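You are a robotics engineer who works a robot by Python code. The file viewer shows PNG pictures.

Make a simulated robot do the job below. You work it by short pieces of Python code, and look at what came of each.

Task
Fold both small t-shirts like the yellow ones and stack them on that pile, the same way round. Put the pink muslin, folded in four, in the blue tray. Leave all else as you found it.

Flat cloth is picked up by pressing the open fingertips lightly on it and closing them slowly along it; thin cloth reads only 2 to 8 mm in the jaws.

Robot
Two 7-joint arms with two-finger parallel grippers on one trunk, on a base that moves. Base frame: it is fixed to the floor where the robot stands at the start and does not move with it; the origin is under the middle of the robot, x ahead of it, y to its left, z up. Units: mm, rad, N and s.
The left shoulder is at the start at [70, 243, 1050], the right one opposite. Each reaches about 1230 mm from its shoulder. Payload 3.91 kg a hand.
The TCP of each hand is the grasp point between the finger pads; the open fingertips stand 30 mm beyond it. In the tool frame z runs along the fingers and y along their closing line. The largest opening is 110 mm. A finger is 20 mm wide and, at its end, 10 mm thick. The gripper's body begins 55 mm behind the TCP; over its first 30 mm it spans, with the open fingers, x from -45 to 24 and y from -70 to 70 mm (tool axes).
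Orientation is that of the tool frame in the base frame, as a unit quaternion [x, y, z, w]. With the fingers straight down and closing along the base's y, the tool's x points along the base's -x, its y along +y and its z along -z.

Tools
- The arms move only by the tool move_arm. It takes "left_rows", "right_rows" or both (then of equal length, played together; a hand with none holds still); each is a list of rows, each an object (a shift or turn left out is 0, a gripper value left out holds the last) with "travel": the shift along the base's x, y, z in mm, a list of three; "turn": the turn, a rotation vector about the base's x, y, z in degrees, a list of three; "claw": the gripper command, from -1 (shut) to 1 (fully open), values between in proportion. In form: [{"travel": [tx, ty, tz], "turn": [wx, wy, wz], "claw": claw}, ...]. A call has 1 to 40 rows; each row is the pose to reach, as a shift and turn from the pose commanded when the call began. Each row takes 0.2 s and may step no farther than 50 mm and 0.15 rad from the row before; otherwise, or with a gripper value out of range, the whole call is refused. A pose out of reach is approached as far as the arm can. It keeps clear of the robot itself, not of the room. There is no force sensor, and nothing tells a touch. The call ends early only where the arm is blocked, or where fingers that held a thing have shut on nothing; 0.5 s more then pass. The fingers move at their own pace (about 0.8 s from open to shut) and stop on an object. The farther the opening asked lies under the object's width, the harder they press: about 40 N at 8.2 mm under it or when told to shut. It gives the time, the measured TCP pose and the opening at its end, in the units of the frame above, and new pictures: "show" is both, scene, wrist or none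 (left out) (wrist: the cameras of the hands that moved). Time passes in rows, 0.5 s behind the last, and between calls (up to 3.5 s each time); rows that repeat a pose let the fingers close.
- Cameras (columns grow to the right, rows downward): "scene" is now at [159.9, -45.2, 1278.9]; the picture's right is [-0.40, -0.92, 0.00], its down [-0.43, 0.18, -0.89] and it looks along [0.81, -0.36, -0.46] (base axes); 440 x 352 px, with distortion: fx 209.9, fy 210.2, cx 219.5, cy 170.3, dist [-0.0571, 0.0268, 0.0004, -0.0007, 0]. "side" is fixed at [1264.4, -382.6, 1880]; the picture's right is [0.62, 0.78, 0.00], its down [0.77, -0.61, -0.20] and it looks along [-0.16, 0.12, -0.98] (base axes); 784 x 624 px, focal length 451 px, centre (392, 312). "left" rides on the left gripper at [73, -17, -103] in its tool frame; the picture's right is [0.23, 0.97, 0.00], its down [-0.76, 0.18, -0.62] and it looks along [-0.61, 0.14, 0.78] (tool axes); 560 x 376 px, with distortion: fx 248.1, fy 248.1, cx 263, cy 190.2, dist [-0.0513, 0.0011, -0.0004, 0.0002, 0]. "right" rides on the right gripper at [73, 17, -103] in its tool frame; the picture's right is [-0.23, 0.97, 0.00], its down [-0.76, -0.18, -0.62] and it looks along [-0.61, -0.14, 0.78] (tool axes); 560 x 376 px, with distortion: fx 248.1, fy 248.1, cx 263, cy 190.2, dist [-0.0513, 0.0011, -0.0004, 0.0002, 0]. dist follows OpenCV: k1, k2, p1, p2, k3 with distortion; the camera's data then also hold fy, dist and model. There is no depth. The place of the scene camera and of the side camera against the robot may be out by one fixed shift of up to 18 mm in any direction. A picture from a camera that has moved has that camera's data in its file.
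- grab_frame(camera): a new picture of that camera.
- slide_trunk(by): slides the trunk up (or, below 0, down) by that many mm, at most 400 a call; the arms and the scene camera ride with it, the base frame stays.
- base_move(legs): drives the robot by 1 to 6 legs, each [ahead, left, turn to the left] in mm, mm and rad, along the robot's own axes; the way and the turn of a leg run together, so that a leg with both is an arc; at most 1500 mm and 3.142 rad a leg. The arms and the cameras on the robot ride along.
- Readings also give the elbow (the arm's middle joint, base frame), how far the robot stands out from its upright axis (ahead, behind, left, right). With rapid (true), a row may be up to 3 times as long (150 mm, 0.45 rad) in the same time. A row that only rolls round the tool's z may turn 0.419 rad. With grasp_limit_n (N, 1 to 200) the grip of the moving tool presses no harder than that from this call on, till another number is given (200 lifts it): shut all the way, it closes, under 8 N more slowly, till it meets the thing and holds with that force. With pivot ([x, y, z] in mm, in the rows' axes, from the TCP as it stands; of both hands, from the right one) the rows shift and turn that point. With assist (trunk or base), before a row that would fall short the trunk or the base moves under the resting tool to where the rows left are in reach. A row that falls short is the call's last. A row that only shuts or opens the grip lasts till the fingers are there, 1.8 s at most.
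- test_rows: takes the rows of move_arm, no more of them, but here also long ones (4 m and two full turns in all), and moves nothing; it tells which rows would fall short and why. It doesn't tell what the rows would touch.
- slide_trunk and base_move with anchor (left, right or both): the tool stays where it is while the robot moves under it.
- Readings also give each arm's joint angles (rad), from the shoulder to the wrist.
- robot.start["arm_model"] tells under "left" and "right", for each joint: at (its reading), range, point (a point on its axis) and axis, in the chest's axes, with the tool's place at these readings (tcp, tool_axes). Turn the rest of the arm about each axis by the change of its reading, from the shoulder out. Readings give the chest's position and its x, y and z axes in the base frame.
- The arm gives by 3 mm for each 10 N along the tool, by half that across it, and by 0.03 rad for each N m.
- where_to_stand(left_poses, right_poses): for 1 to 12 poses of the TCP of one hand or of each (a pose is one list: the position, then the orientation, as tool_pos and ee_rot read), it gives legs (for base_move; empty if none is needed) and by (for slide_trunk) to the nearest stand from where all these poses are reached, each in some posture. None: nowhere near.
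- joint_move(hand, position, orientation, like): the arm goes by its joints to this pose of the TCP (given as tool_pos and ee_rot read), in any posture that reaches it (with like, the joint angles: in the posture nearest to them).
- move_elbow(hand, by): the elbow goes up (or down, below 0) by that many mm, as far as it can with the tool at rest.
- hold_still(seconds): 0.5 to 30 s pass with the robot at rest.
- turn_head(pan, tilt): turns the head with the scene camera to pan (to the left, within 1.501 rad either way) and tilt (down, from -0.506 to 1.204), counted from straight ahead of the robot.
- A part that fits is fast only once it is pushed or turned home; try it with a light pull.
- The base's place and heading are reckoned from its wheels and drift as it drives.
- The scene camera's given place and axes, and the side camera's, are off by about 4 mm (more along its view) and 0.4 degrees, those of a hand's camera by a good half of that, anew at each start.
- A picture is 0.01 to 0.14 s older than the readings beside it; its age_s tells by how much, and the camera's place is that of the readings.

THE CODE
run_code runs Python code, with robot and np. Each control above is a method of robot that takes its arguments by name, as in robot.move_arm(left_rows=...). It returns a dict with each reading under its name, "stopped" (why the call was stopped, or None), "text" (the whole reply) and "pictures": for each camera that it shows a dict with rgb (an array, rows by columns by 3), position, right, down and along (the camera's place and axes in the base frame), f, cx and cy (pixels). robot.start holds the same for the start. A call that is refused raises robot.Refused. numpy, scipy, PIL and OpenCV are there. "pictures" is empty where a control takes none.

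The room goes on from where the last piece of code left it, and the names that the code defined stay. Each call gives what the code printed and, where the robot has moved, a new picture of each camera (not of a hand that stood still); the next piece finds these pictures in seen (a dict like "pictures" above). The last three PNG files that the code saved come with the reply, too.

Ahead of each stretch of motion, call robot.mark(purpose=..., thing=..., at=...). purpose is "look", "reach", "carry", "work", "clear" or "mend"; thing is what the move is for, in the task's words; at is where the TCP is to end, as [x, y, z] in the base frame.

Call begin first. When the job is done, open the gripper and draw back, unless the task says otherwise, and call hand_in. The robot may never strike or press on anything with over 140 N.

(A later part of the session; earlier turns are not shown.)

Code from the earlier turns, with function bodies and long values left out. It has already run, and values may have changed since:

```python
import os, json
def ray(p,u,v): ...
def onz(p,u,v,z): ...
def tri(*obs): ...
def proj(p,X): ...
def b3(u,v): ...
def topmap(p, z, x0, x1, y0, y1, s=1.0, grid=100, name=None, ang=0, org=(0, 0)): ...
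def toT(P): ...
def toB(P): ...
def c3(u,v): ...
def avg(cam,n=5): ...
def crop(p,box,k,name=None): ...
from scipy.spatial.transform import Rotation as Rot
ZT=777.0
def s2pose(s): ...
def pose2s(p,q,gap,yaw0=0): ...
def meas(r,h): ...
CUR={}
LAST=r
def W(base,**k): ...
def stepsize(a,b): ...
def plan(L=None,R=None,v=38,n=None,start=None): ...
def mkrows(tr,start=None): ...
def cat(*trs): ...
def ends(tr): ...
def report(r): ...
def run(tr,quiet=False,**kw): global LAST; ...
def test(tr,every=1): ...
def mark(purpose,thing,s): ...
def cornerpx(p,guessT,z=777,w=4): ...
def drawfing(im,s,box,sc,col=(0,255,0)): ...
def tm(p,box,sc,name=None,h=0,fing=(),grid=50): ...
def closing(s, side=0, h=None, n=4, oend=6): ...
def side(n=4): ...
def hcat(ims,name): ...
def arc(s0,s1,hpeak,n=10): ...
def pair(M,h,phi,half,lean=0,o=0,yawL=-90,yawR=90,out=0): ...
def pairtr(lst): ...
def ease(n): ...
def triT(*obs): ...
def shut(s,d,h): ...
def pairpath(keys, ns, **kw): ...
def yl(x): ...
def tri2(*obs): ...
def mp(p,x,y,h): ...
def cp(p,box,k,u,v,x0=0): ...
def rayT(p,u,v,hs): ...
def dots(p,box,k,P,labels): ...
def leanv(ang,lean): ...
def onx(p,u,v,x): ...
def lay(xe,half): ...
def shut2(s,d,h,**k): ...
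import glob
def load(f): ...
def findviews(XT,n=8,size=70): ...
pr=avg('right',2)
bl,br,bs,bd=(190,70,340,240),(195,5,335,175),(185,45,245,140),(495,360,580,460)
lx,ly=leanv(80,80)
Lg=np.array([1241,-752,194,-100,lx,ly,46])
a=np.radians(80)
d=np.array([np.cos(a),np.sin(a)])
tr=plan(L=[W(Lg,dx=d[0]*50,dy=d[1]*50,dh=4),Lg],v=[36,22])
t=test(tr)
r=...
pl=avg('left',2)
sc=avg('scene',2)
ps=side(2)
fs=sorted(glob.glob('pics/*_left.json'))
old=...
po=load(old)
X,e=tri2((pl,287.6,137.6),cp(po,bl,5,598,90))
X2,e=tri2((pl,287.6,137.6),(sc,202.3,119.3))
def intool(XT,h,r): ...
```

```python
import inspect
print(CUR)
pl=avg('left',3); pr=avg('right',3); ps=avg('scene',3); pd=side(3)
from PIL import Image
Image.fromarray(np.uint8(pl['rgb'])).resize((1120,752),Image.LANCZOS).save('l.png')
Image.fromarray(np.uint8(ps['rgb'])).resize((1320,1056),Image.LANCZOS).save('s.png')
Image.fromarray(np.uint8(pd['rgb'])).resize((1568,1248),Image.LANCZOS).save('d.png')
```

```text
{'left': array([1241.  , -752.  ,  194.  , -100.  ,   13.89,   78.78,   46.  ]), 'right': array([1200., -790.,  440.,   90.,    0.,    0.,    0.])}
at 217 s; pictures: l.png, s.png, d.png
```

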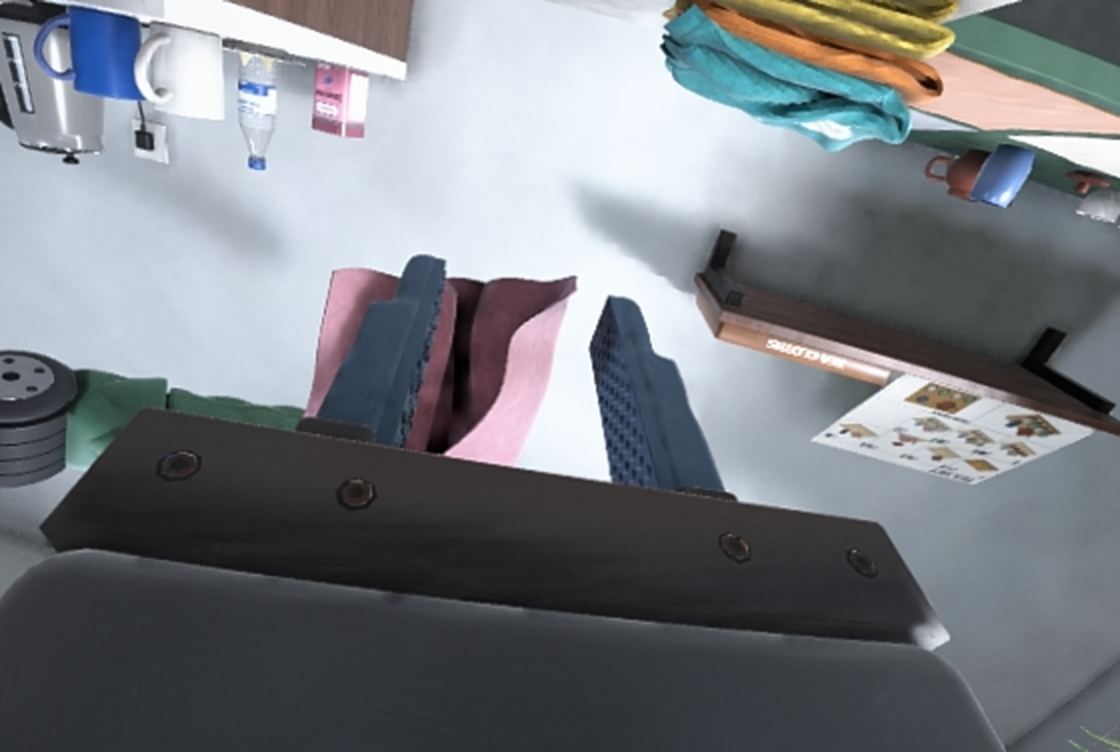

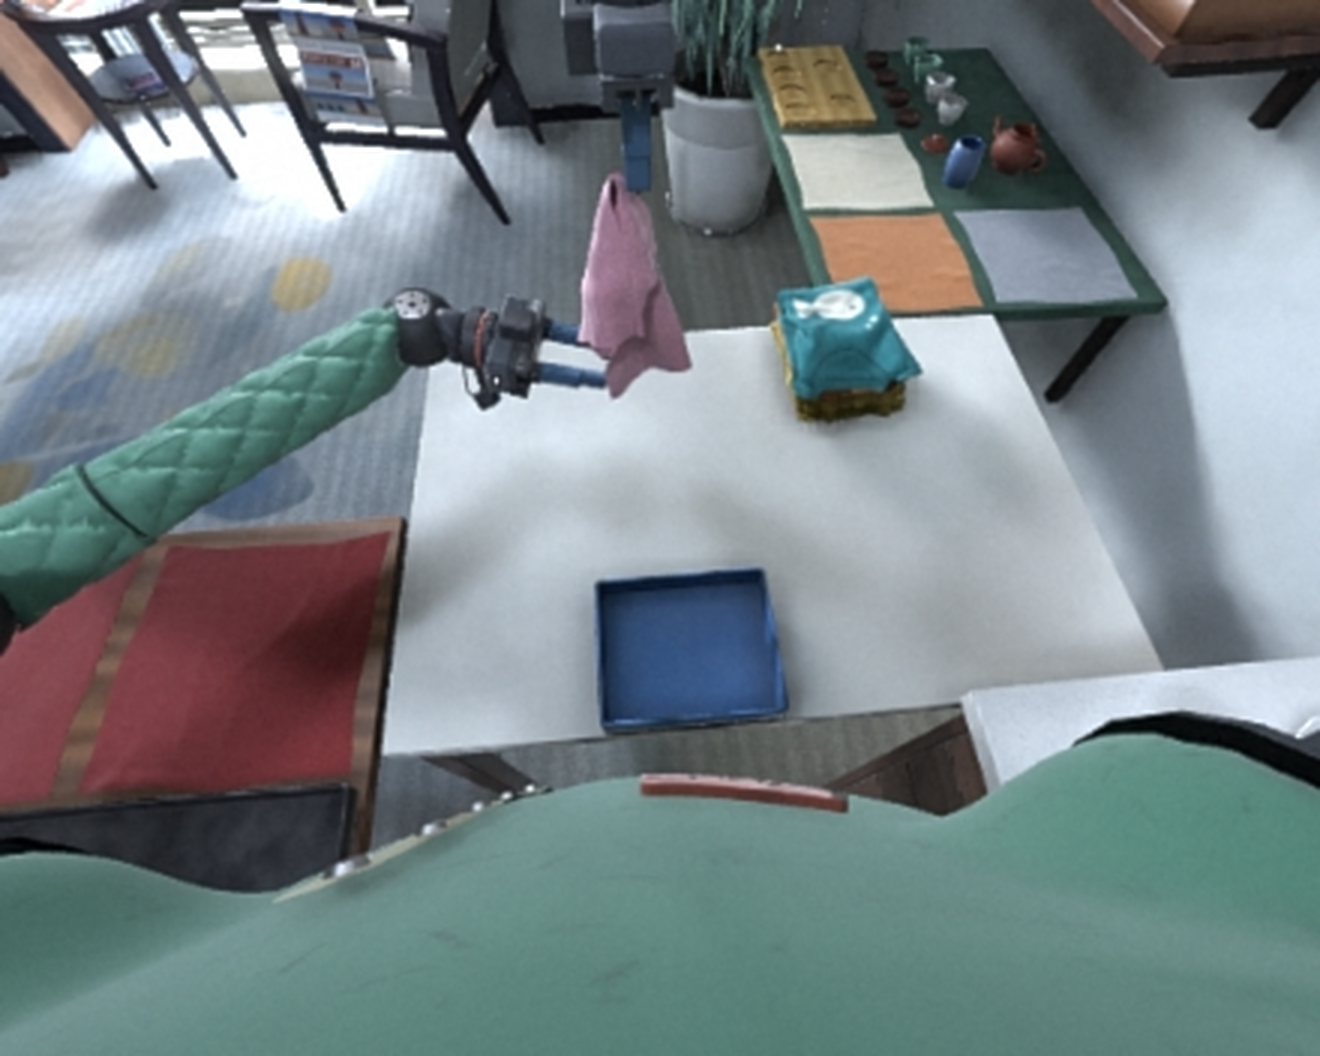

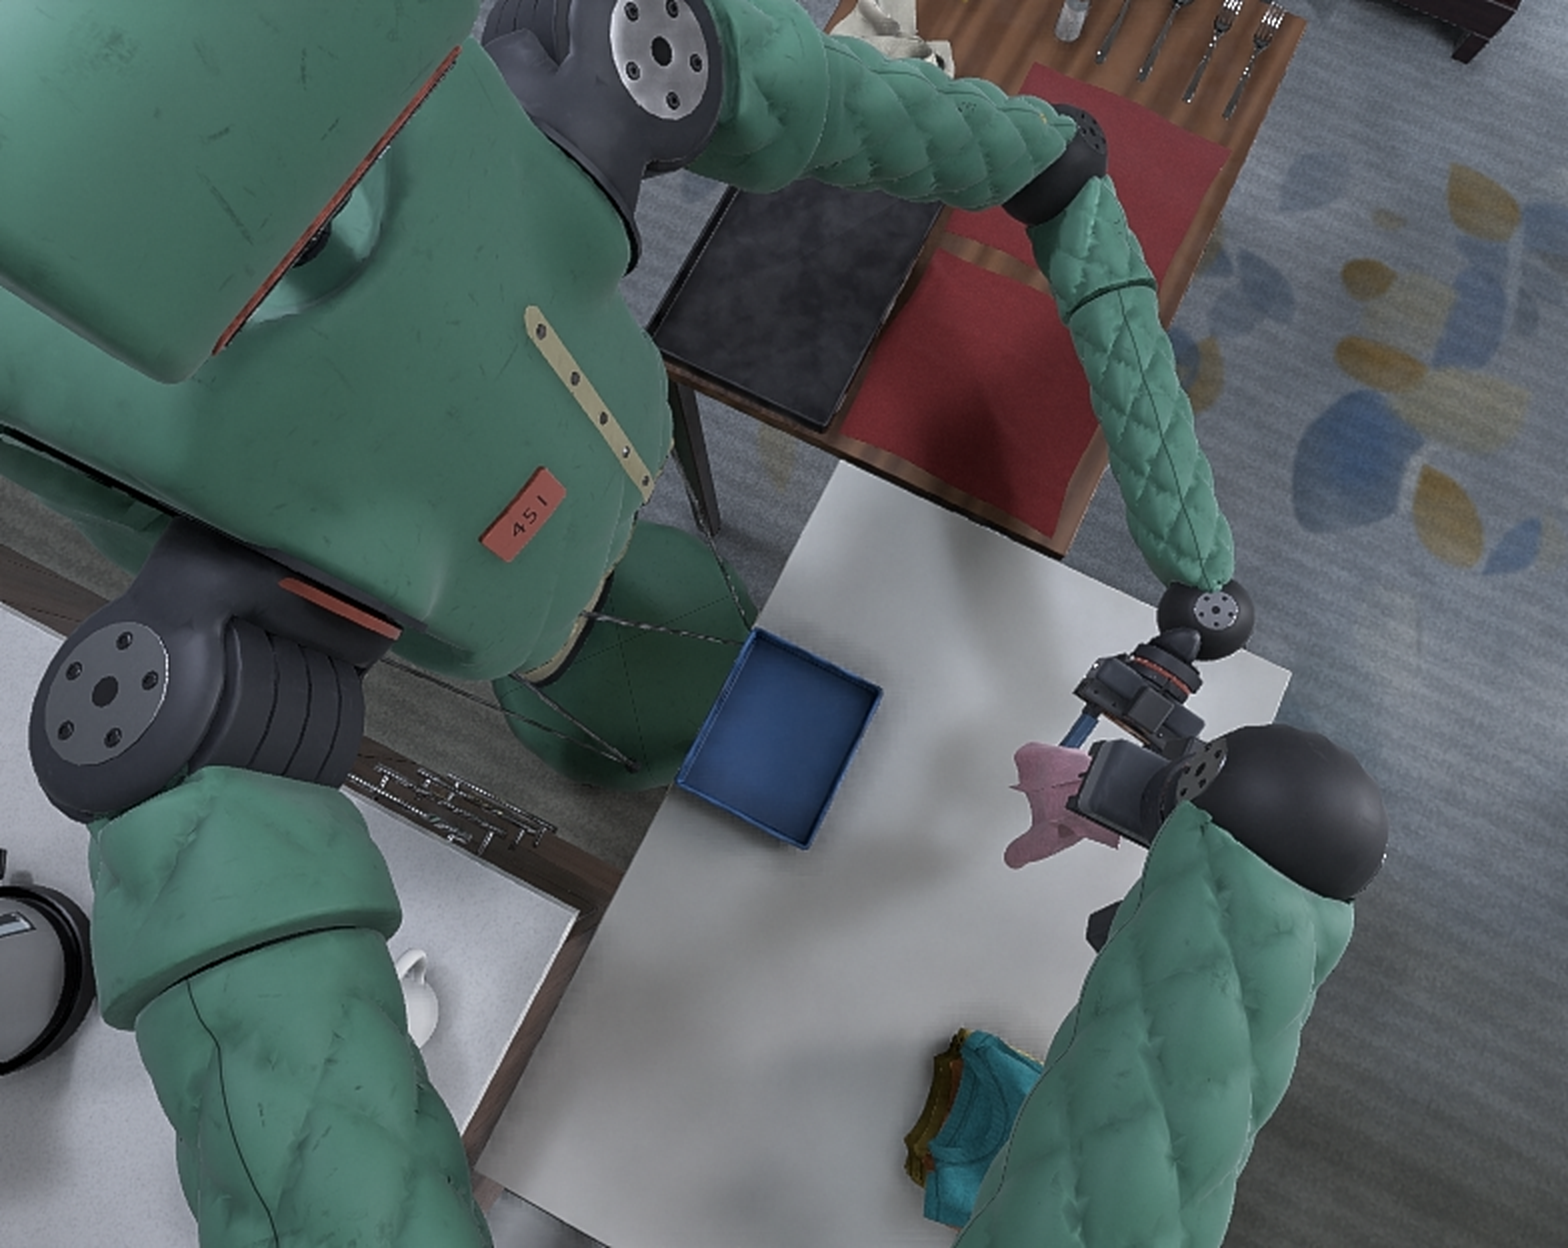

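```python
Image.fromarray(np.uint8(pr['rgb'])).resize((1120,752),Image.LANCZOS).save('r.png')
a=crop(ps,(170,45,250,145),8); b=crop(pl,(140,110,360,240),5)
hcat([a,b],'c.png')
print(LAST['text'][:1500])
```

```text
time_s: 217.3
left_tool_pos: [1433.3, -129.9, 975.4]
left_ee_rot: [0.465, 0.609, -0.391, 0.51]
left_finger_gap: 47.2
left_joint angles: [0.71, 0.735, -1.08, 1.799, 2.297, -0.862, -1.438]
left_elbow: [914.0, 238.0, 1042.0]
right_tool_pos: [1421.4, -210.3, 1246.4]
right_ee_rot: [0.843, -0.537, 0.0, 0.0]
right_finger_gap: 1.4
right_joint angles: [1.854, 0.641, -1.698, 2.115, 1.778, -1.491, -0.098]
right_elbow: [1541.0, -699.0, 1474.0]
left joints allow a turn about the tool's z of: [1.745, -4.712]
trunk travel left (down, up): [-797.0, 143.0]
robot x, y, heading: [847.7, -440.7, 0.456]
stands out: [760.0, 270.0, 680.0, 620.0]
chest position: [858.5, -435.7, 1350.9]
chest axes: [[0.8978, 0.4404, -0.0092], [-0.4404, 0.8978, -0.0006], [0.0079, 0.0046, 1.0]]
head pan, tilt: [-0.098, 1.049]
at 217 s; pictures: r.png, c.png
```

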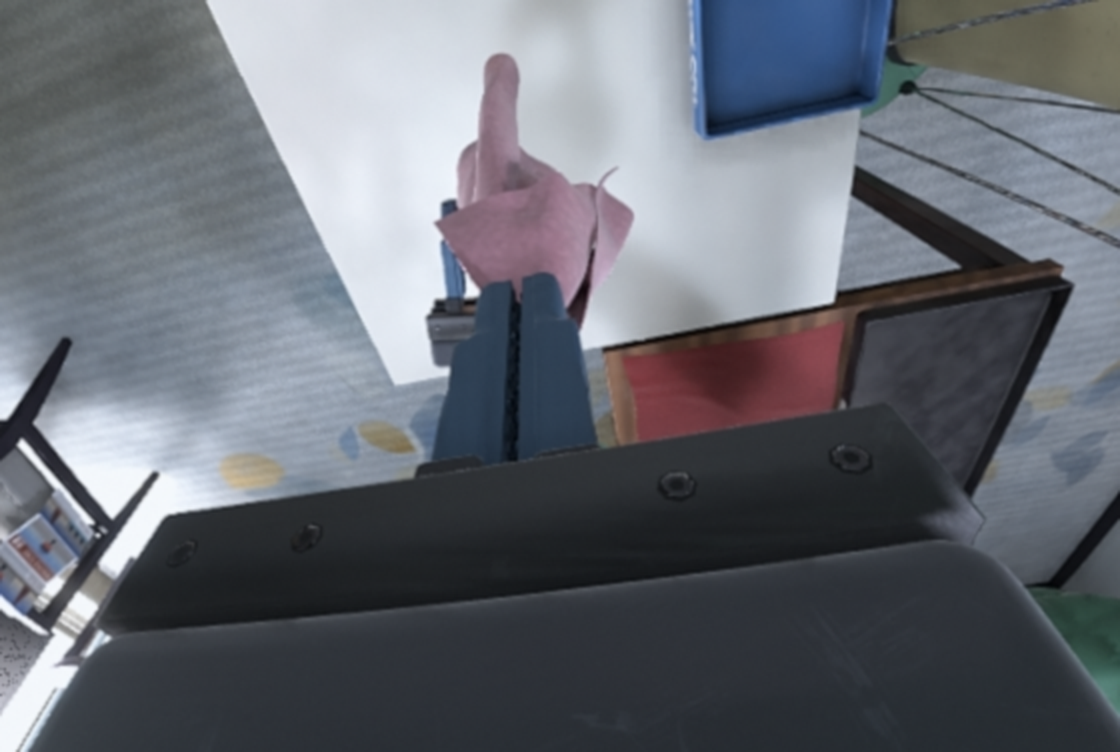

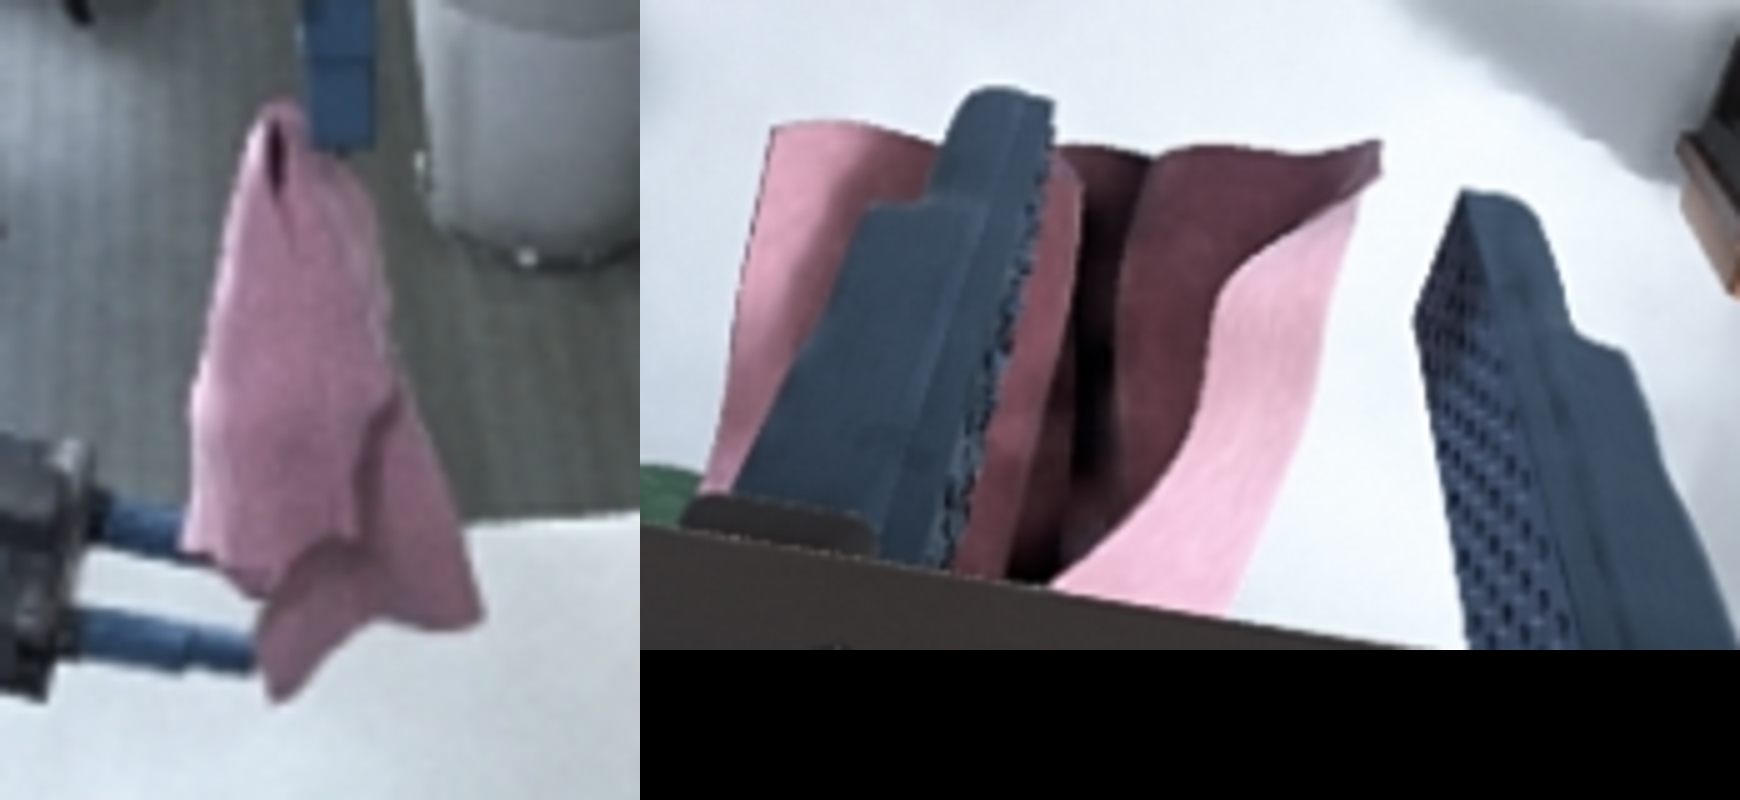

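```python
s=W(CUR['left'],x=1243,y=-768,h=189,o=40)
mark('reach','pink muslin',s)
r=run(plan(L=[s],n=[2]))
pl=avg('left',3); ps=avg('scene',3); pr=avg('right',3)
a=crop(ps,(170,45,250,145),8); b=crop(pl,(140,110,360,240),5)
hcat([a,b],'c.png')
```

```text
left cmd [1243.  -768.   189.  -100.    13.9   78.8   40. ] meas [1241.2 -768.1  188.9  -99.6   13.6   79.    40.3] elbow [ 936. -182. 1035.] q [ 0.71  0.71 -1.09  1.79  2.28 -0.85 -1.43]
right cmd [1200. -790.  440.   90.    0.    0.    0.] meas [1199.5 -791.4  439.3   90.    -0.1    0.1    1.4] elbow [ 1101. -1285.  1474.] q [ 1.85  0.64 -1.7   2.12  1.78 -1.49 -0.1 ]
t 218.4 stopped None chest [ 594. -758. 1351.]
at 218 s; pictures: scene, left, side, c.png
```

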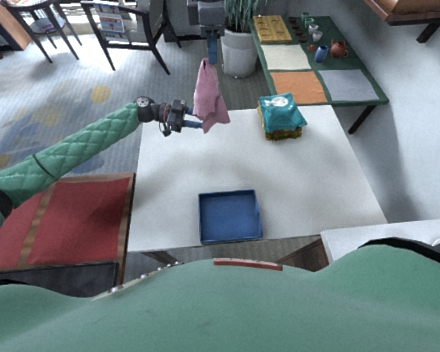

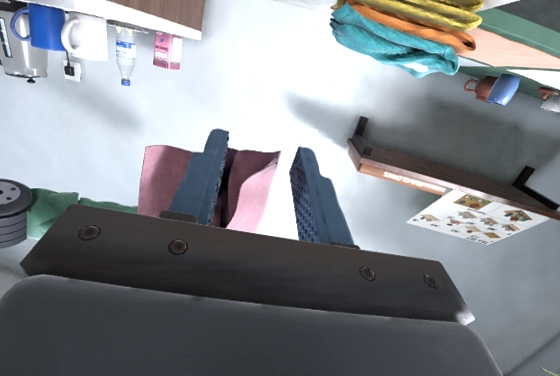

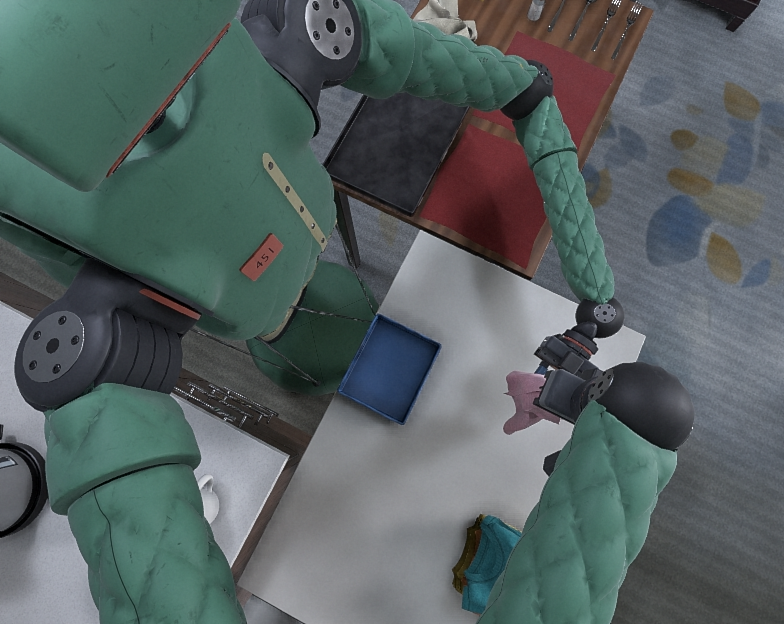

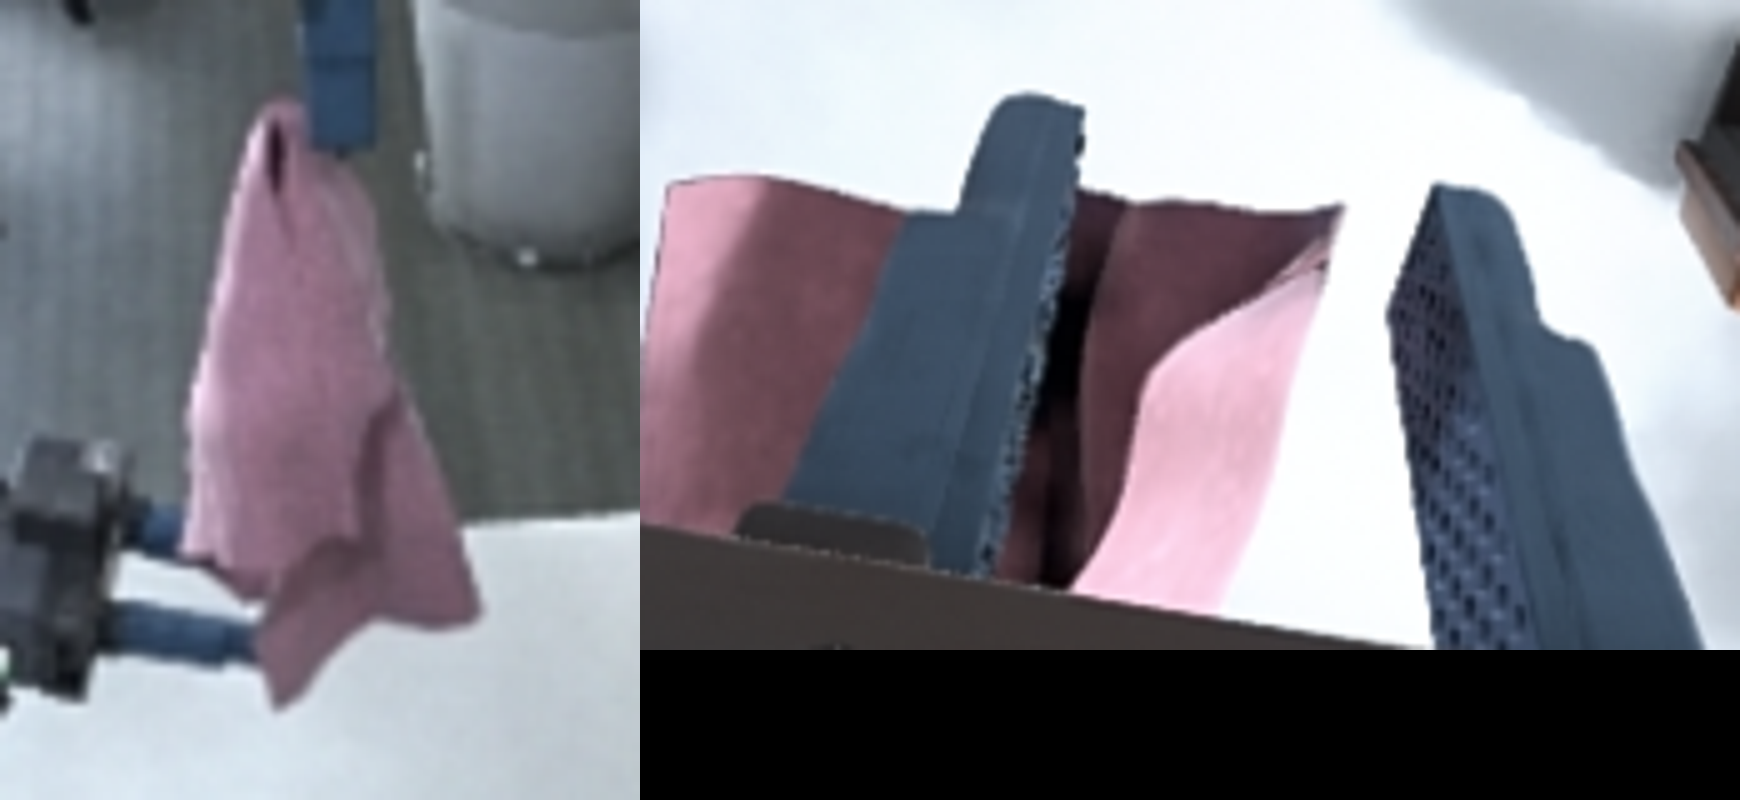

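```python
import glob
print(sorted(glob.glob('pics/*left*'))[-6:])
o=cp(pl,(140,110,360,240),5,1342,206,640)
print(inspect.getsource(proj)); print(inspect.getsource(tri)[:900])
```

```text
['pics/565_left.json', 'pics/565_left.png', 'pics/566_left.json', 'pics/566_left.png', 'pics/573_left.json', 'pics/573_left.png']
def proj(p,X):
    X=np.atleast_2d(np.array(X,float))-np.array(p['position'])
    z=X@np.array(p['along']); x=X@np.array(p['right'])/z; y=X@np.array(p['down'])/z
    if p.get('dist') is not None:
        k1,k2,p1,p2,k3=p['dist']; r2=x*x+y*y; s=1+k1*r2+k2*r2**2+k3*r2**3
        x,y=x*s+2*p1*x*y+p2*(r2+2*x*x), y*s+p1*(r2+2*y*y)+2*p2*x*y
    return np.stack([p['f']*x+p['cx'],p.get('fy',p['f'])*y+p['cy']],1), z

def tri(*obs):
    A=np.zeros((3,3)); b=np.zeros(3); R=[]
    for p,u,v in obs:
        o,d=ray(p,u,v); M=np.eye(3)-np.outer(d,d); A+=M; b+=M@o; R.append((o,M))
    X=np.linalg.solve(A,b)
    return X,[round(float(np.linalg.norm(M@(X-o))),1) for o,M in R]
at 218 s; pictures: none, as the robot has not moved
```

```python
O,d=ray(*o)
for h in (176,179,181,184,187):
    t=(ZT+h-O[2])/d[2]; X=toT(O+t*d); X[2]-=ZT
    print(h,X.round(1),intool(X,'left',LAST))
p0=load('pics/566_left.json')
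X,e=tri2(o,cp(p0,(140,110,360,240),5,1382,142,640)); print(X,e,intool(X,'left',LAST))
```

```text
176 [1251.1 -736.4  176. ] [18.3  4.4 -0.3]
179 [1251.3 -745.7  179. ] [13.8  6.2  8.2]
181 [1251.4 -751.9  181. ] [10.8  7.3 13.8]
184 [1251.6 -761.2  184. ] [ 6.2  9.  22.3]
187 [1251.7 -770.5  187. ] [ 1.7 10.8 30.8]
[1249.1 -624.4  139.9] [0.0, 0.0] [  72.8  -16.4 -102.5]
at 218 s; pictures: none, as the robot has not moved
```

```python
s=CUR['left']
mark('reach','pink muslin',s)
r=run({'left':np.array([W(s,dx=2,dh=-1,o=22),W(s,dx=3,dh=-2,o=0),W(s,dx=3,dh=-2,o=0)])})
pl=avg('left',3); ps=avg('scene',3); pr=avg('right',3)
a=crop(ps,(170,45,250,145),8); b=crop(pl,(140,110,360,240),5)
hcat([a,b],'c.png')
```

```text
left cmd [1246.  -768.   187.  -100.    13.9   78.8    0. ] meas [1244.8 -768.   186.7  -99.6   13.7   78.9    1.8] elbow [ 937. -185. 1034.] q [ 0.71  0.7  -1.08  1.78  2.28 -0.86 -1.43]
right cmd [1200. -790.  440.   90.    0.    0.    0.] meas [1199.5 -791.4  439.2   90.     0.     0.     1.4] elbow [ 1101. -1285.  1474.] q [ 1.85  0.64 -1.7   2.12  1.78 -1.49 -0.1 ]
t 219.2 stopped None chest [ 594. -758. 1351.]
at 219 s; pictures: scene, left, side, c.png
```

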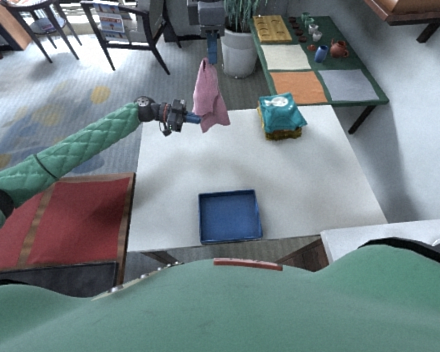

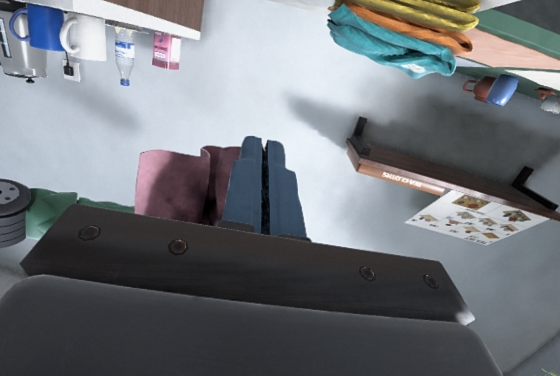

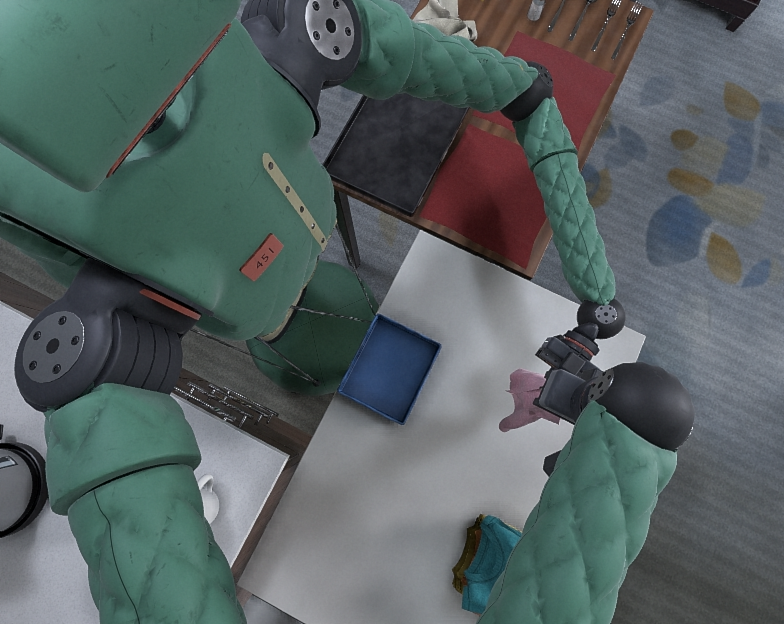

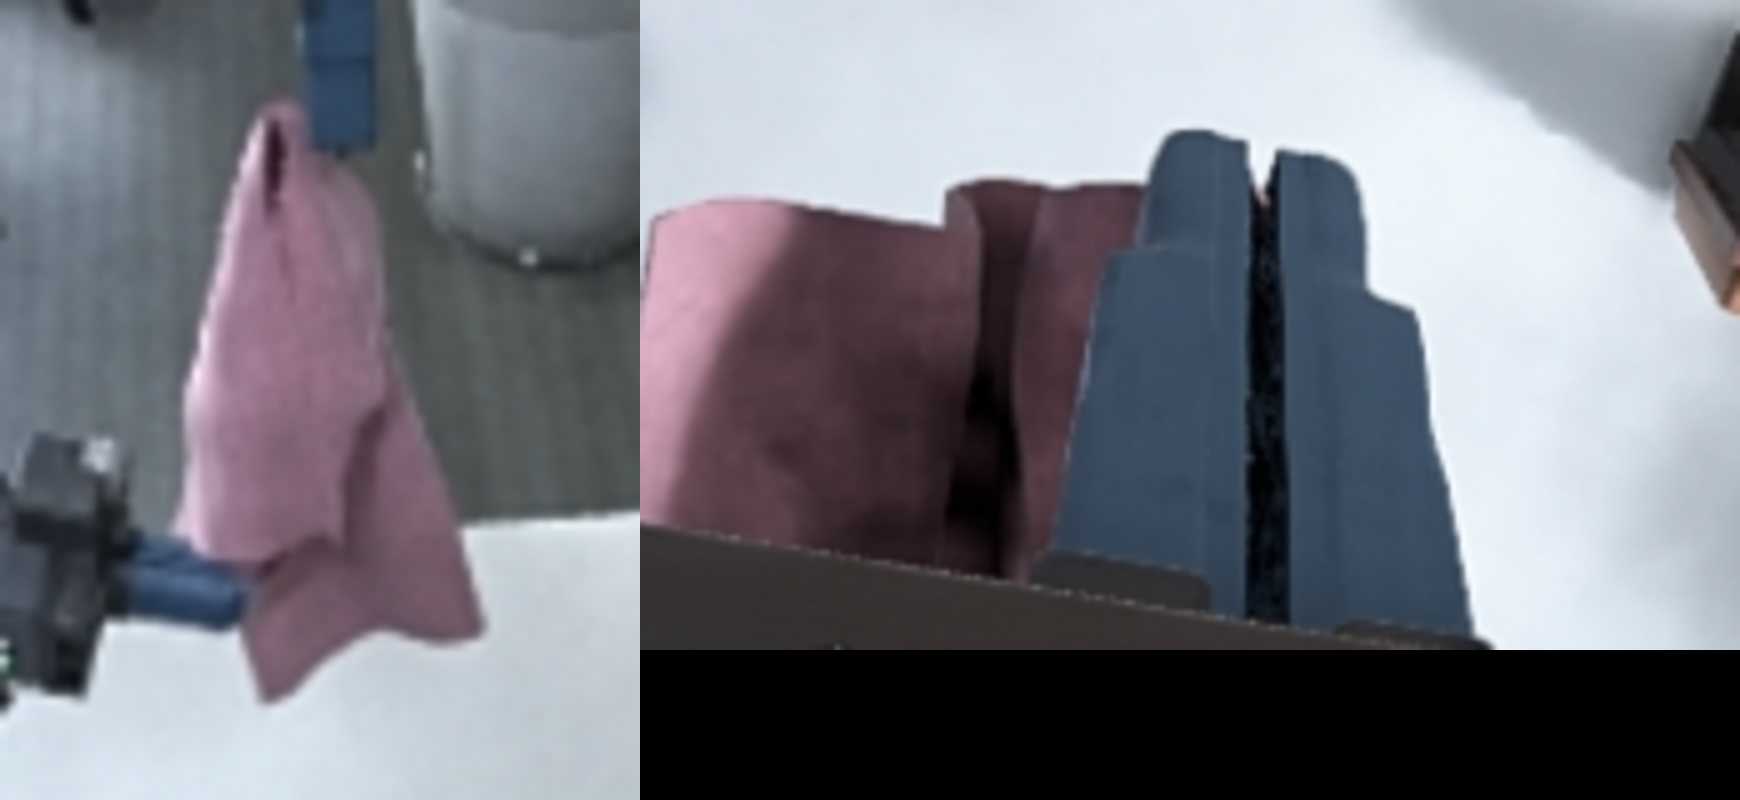

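```python
L=[[1236,-695,300,-96,8,55,0],[1215,-690,440,-92,2,22,0],[1200,-720,550,-90,0,0,0]]
R=[[1200,-835,440,90,0,-3,0],[1200,-868,425,90,0,-15,0],[1200,-850,390,90,0,-35,0]]
tr=plan(L=L,R=R)
print(len(tr['left']), np.linalg.norm(tr['left'][:,:3]-tr['right'][:,:3],axis=1).round())
t=test(tr); print(t['text'][:500] if t else t)
```

```text
13 [237. 222. 212. 201. 190. 182. 178. 178. 179. 181. 185. 193. 206.]
13 rows: every row is in reach
every row is in reach
at 220 s; pictures: scene, side
```

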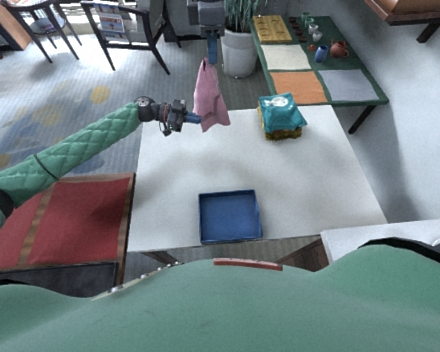

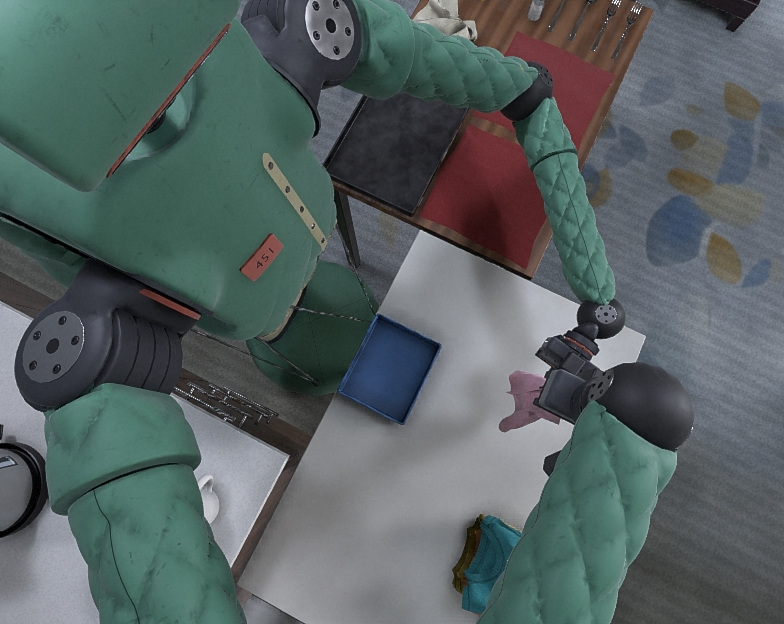

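```python
mark('work','pink muslin',tr['left'][-1])
r=run(tr)
```

```text
left cmd [1200. -720.  550.  -90.    0.    0.    0.] meas [1198.9 -721.7  549.3  -90.    -0.    -0.2    1.8] elbow [1098. -235. 1460.] q [ 1.79  0.59 -1.41  2.04  1.86 -1.74 -0.1 ]
right cmd [1200. -850.  390.   90.    0.  -35.    0.] meas [1199.5 -851.4  390.3   89.8   -0.3  -35.3    1.4] elbow [  982. -1433.  1360.] q [ 1.6   1.01 -1.6   2.22  1.8  -0.98 -0.41]
t 224.1 stopped None chest [ 594. -761. 1351.]
at 224 s; pictures: scene, right, left, side
```

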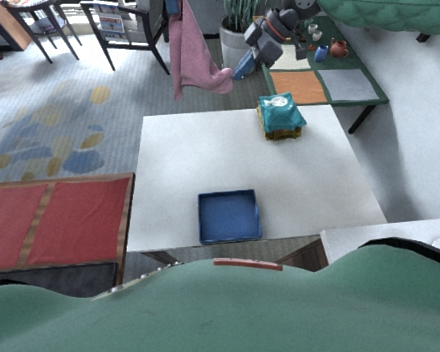

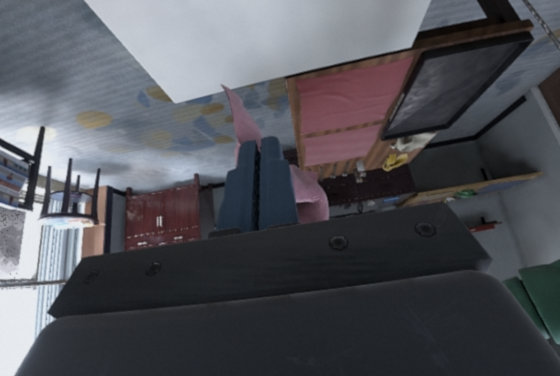

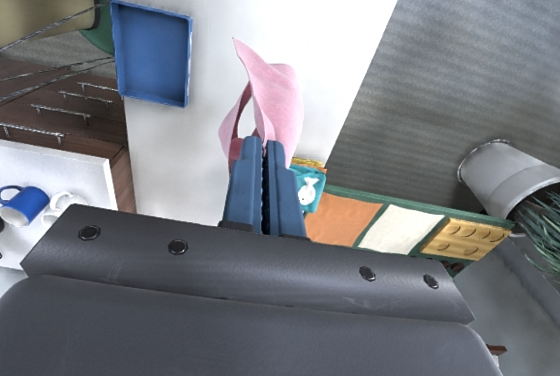

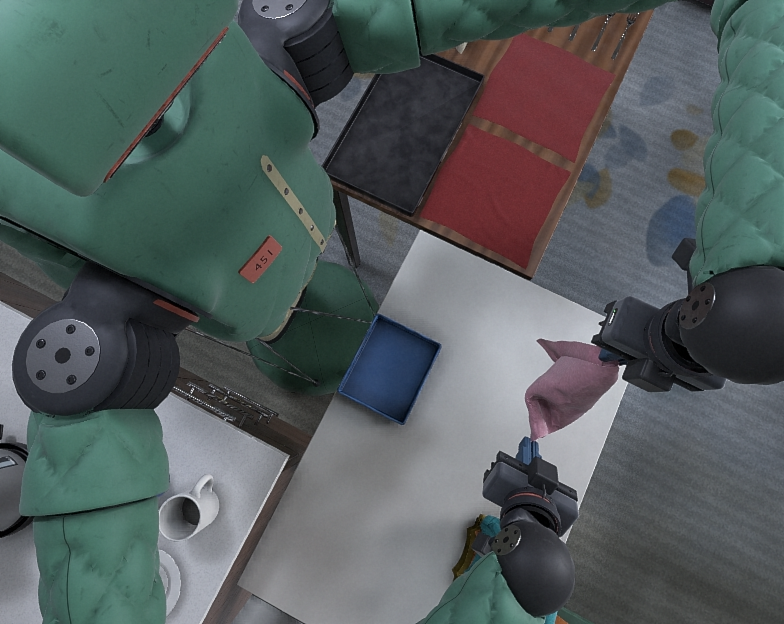

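```python
ps2=avg('scene',3)
crop(ps2,(340,0,440,100),8,'c.png')
crop(pl,(320,90,520,240),5,'c2.png')
print(tri2((pl,363,116),(ps2,420,41)))
print(tri2((pl,360,168),(ps2,387,18)))
```

```text
(array([ 1565.2, -1702.2,   252.5]), [4.0, 4.0])
(array([ 1536.2, -1444.4,   377.4]), [12.7, 12.7])
at 225 s; pictures: c.png, c2.png
```

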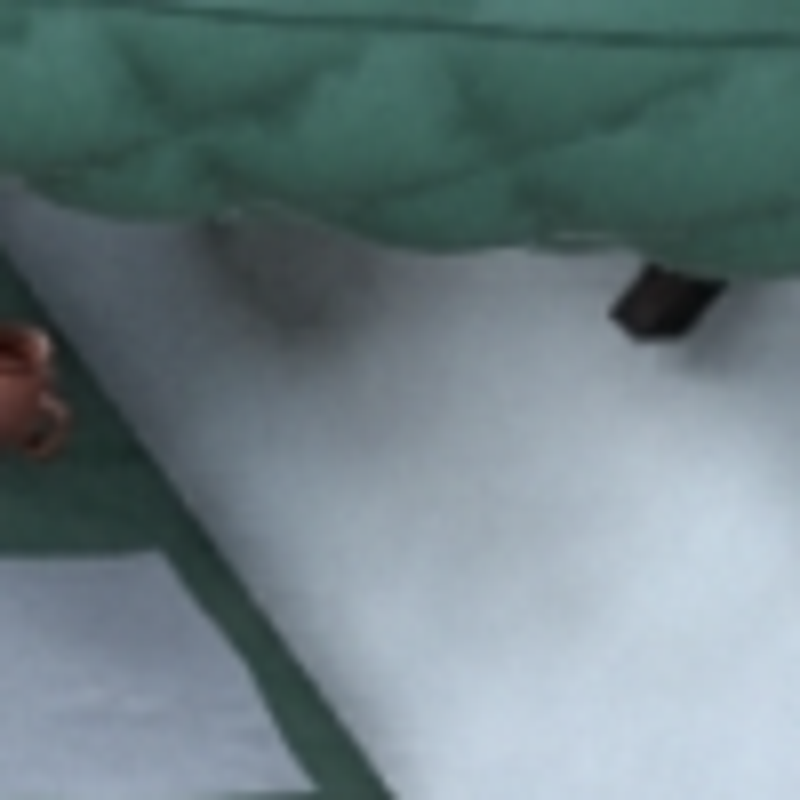

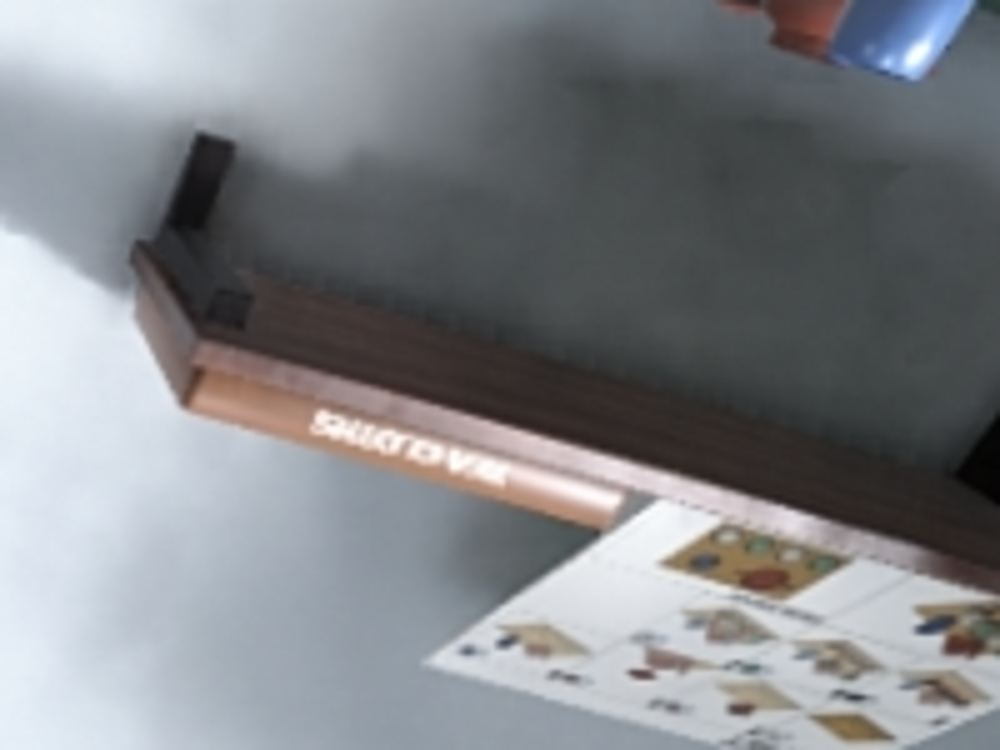

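```python
s=CUR['right']
end=[1195,-900,350,90,0,-52,50]
mark('clear','pink muslin',end)
tr=cat({'right':np.array([W(s,dy=6,dh=-6,o=24)])},plan(R=[end],n=[4],start={'right':W(s,dy=6,dh=-6,o=24)}))
r=run(tr)
pl=avg('left',3); ps=avg('scene',3); pr=avg('right',3); pd=side(3)
hcat([crop(ps,(140,0,260,150),6),crop(pd,(500,280,660,440),6)],'c.png')
hcat([crop(pl,(160,0,360,200),4),crop(pr,(150,30,380,240),4)],'c2.png')
```

```text
left cmd [1200. -720.  550.  -90.    0.    0.    0.] meas [1198.4 -721.7  549.9  -90.    -0.    -0.2    1.8] elbow [1098. -235. 1460.] q [ 1.79  0.59 -1.41  2.04  1.86 -1.74 -0.11]
right cmd [1195. -900.  350.   90.    0.  -52.   50.] meas [1193.6 -900.3  350.2   90.    -0.2  -52.    49.7] elbow [  899. -1483.  1307.] q [ 1.38  1.18 -1.52  2.21  2.03 -0.76 -0.81]
t 227.5 stopped None chest [ 593. -761. 1351.]
at 228 s; pictures: scene, right, side, c.png, c2.png
```

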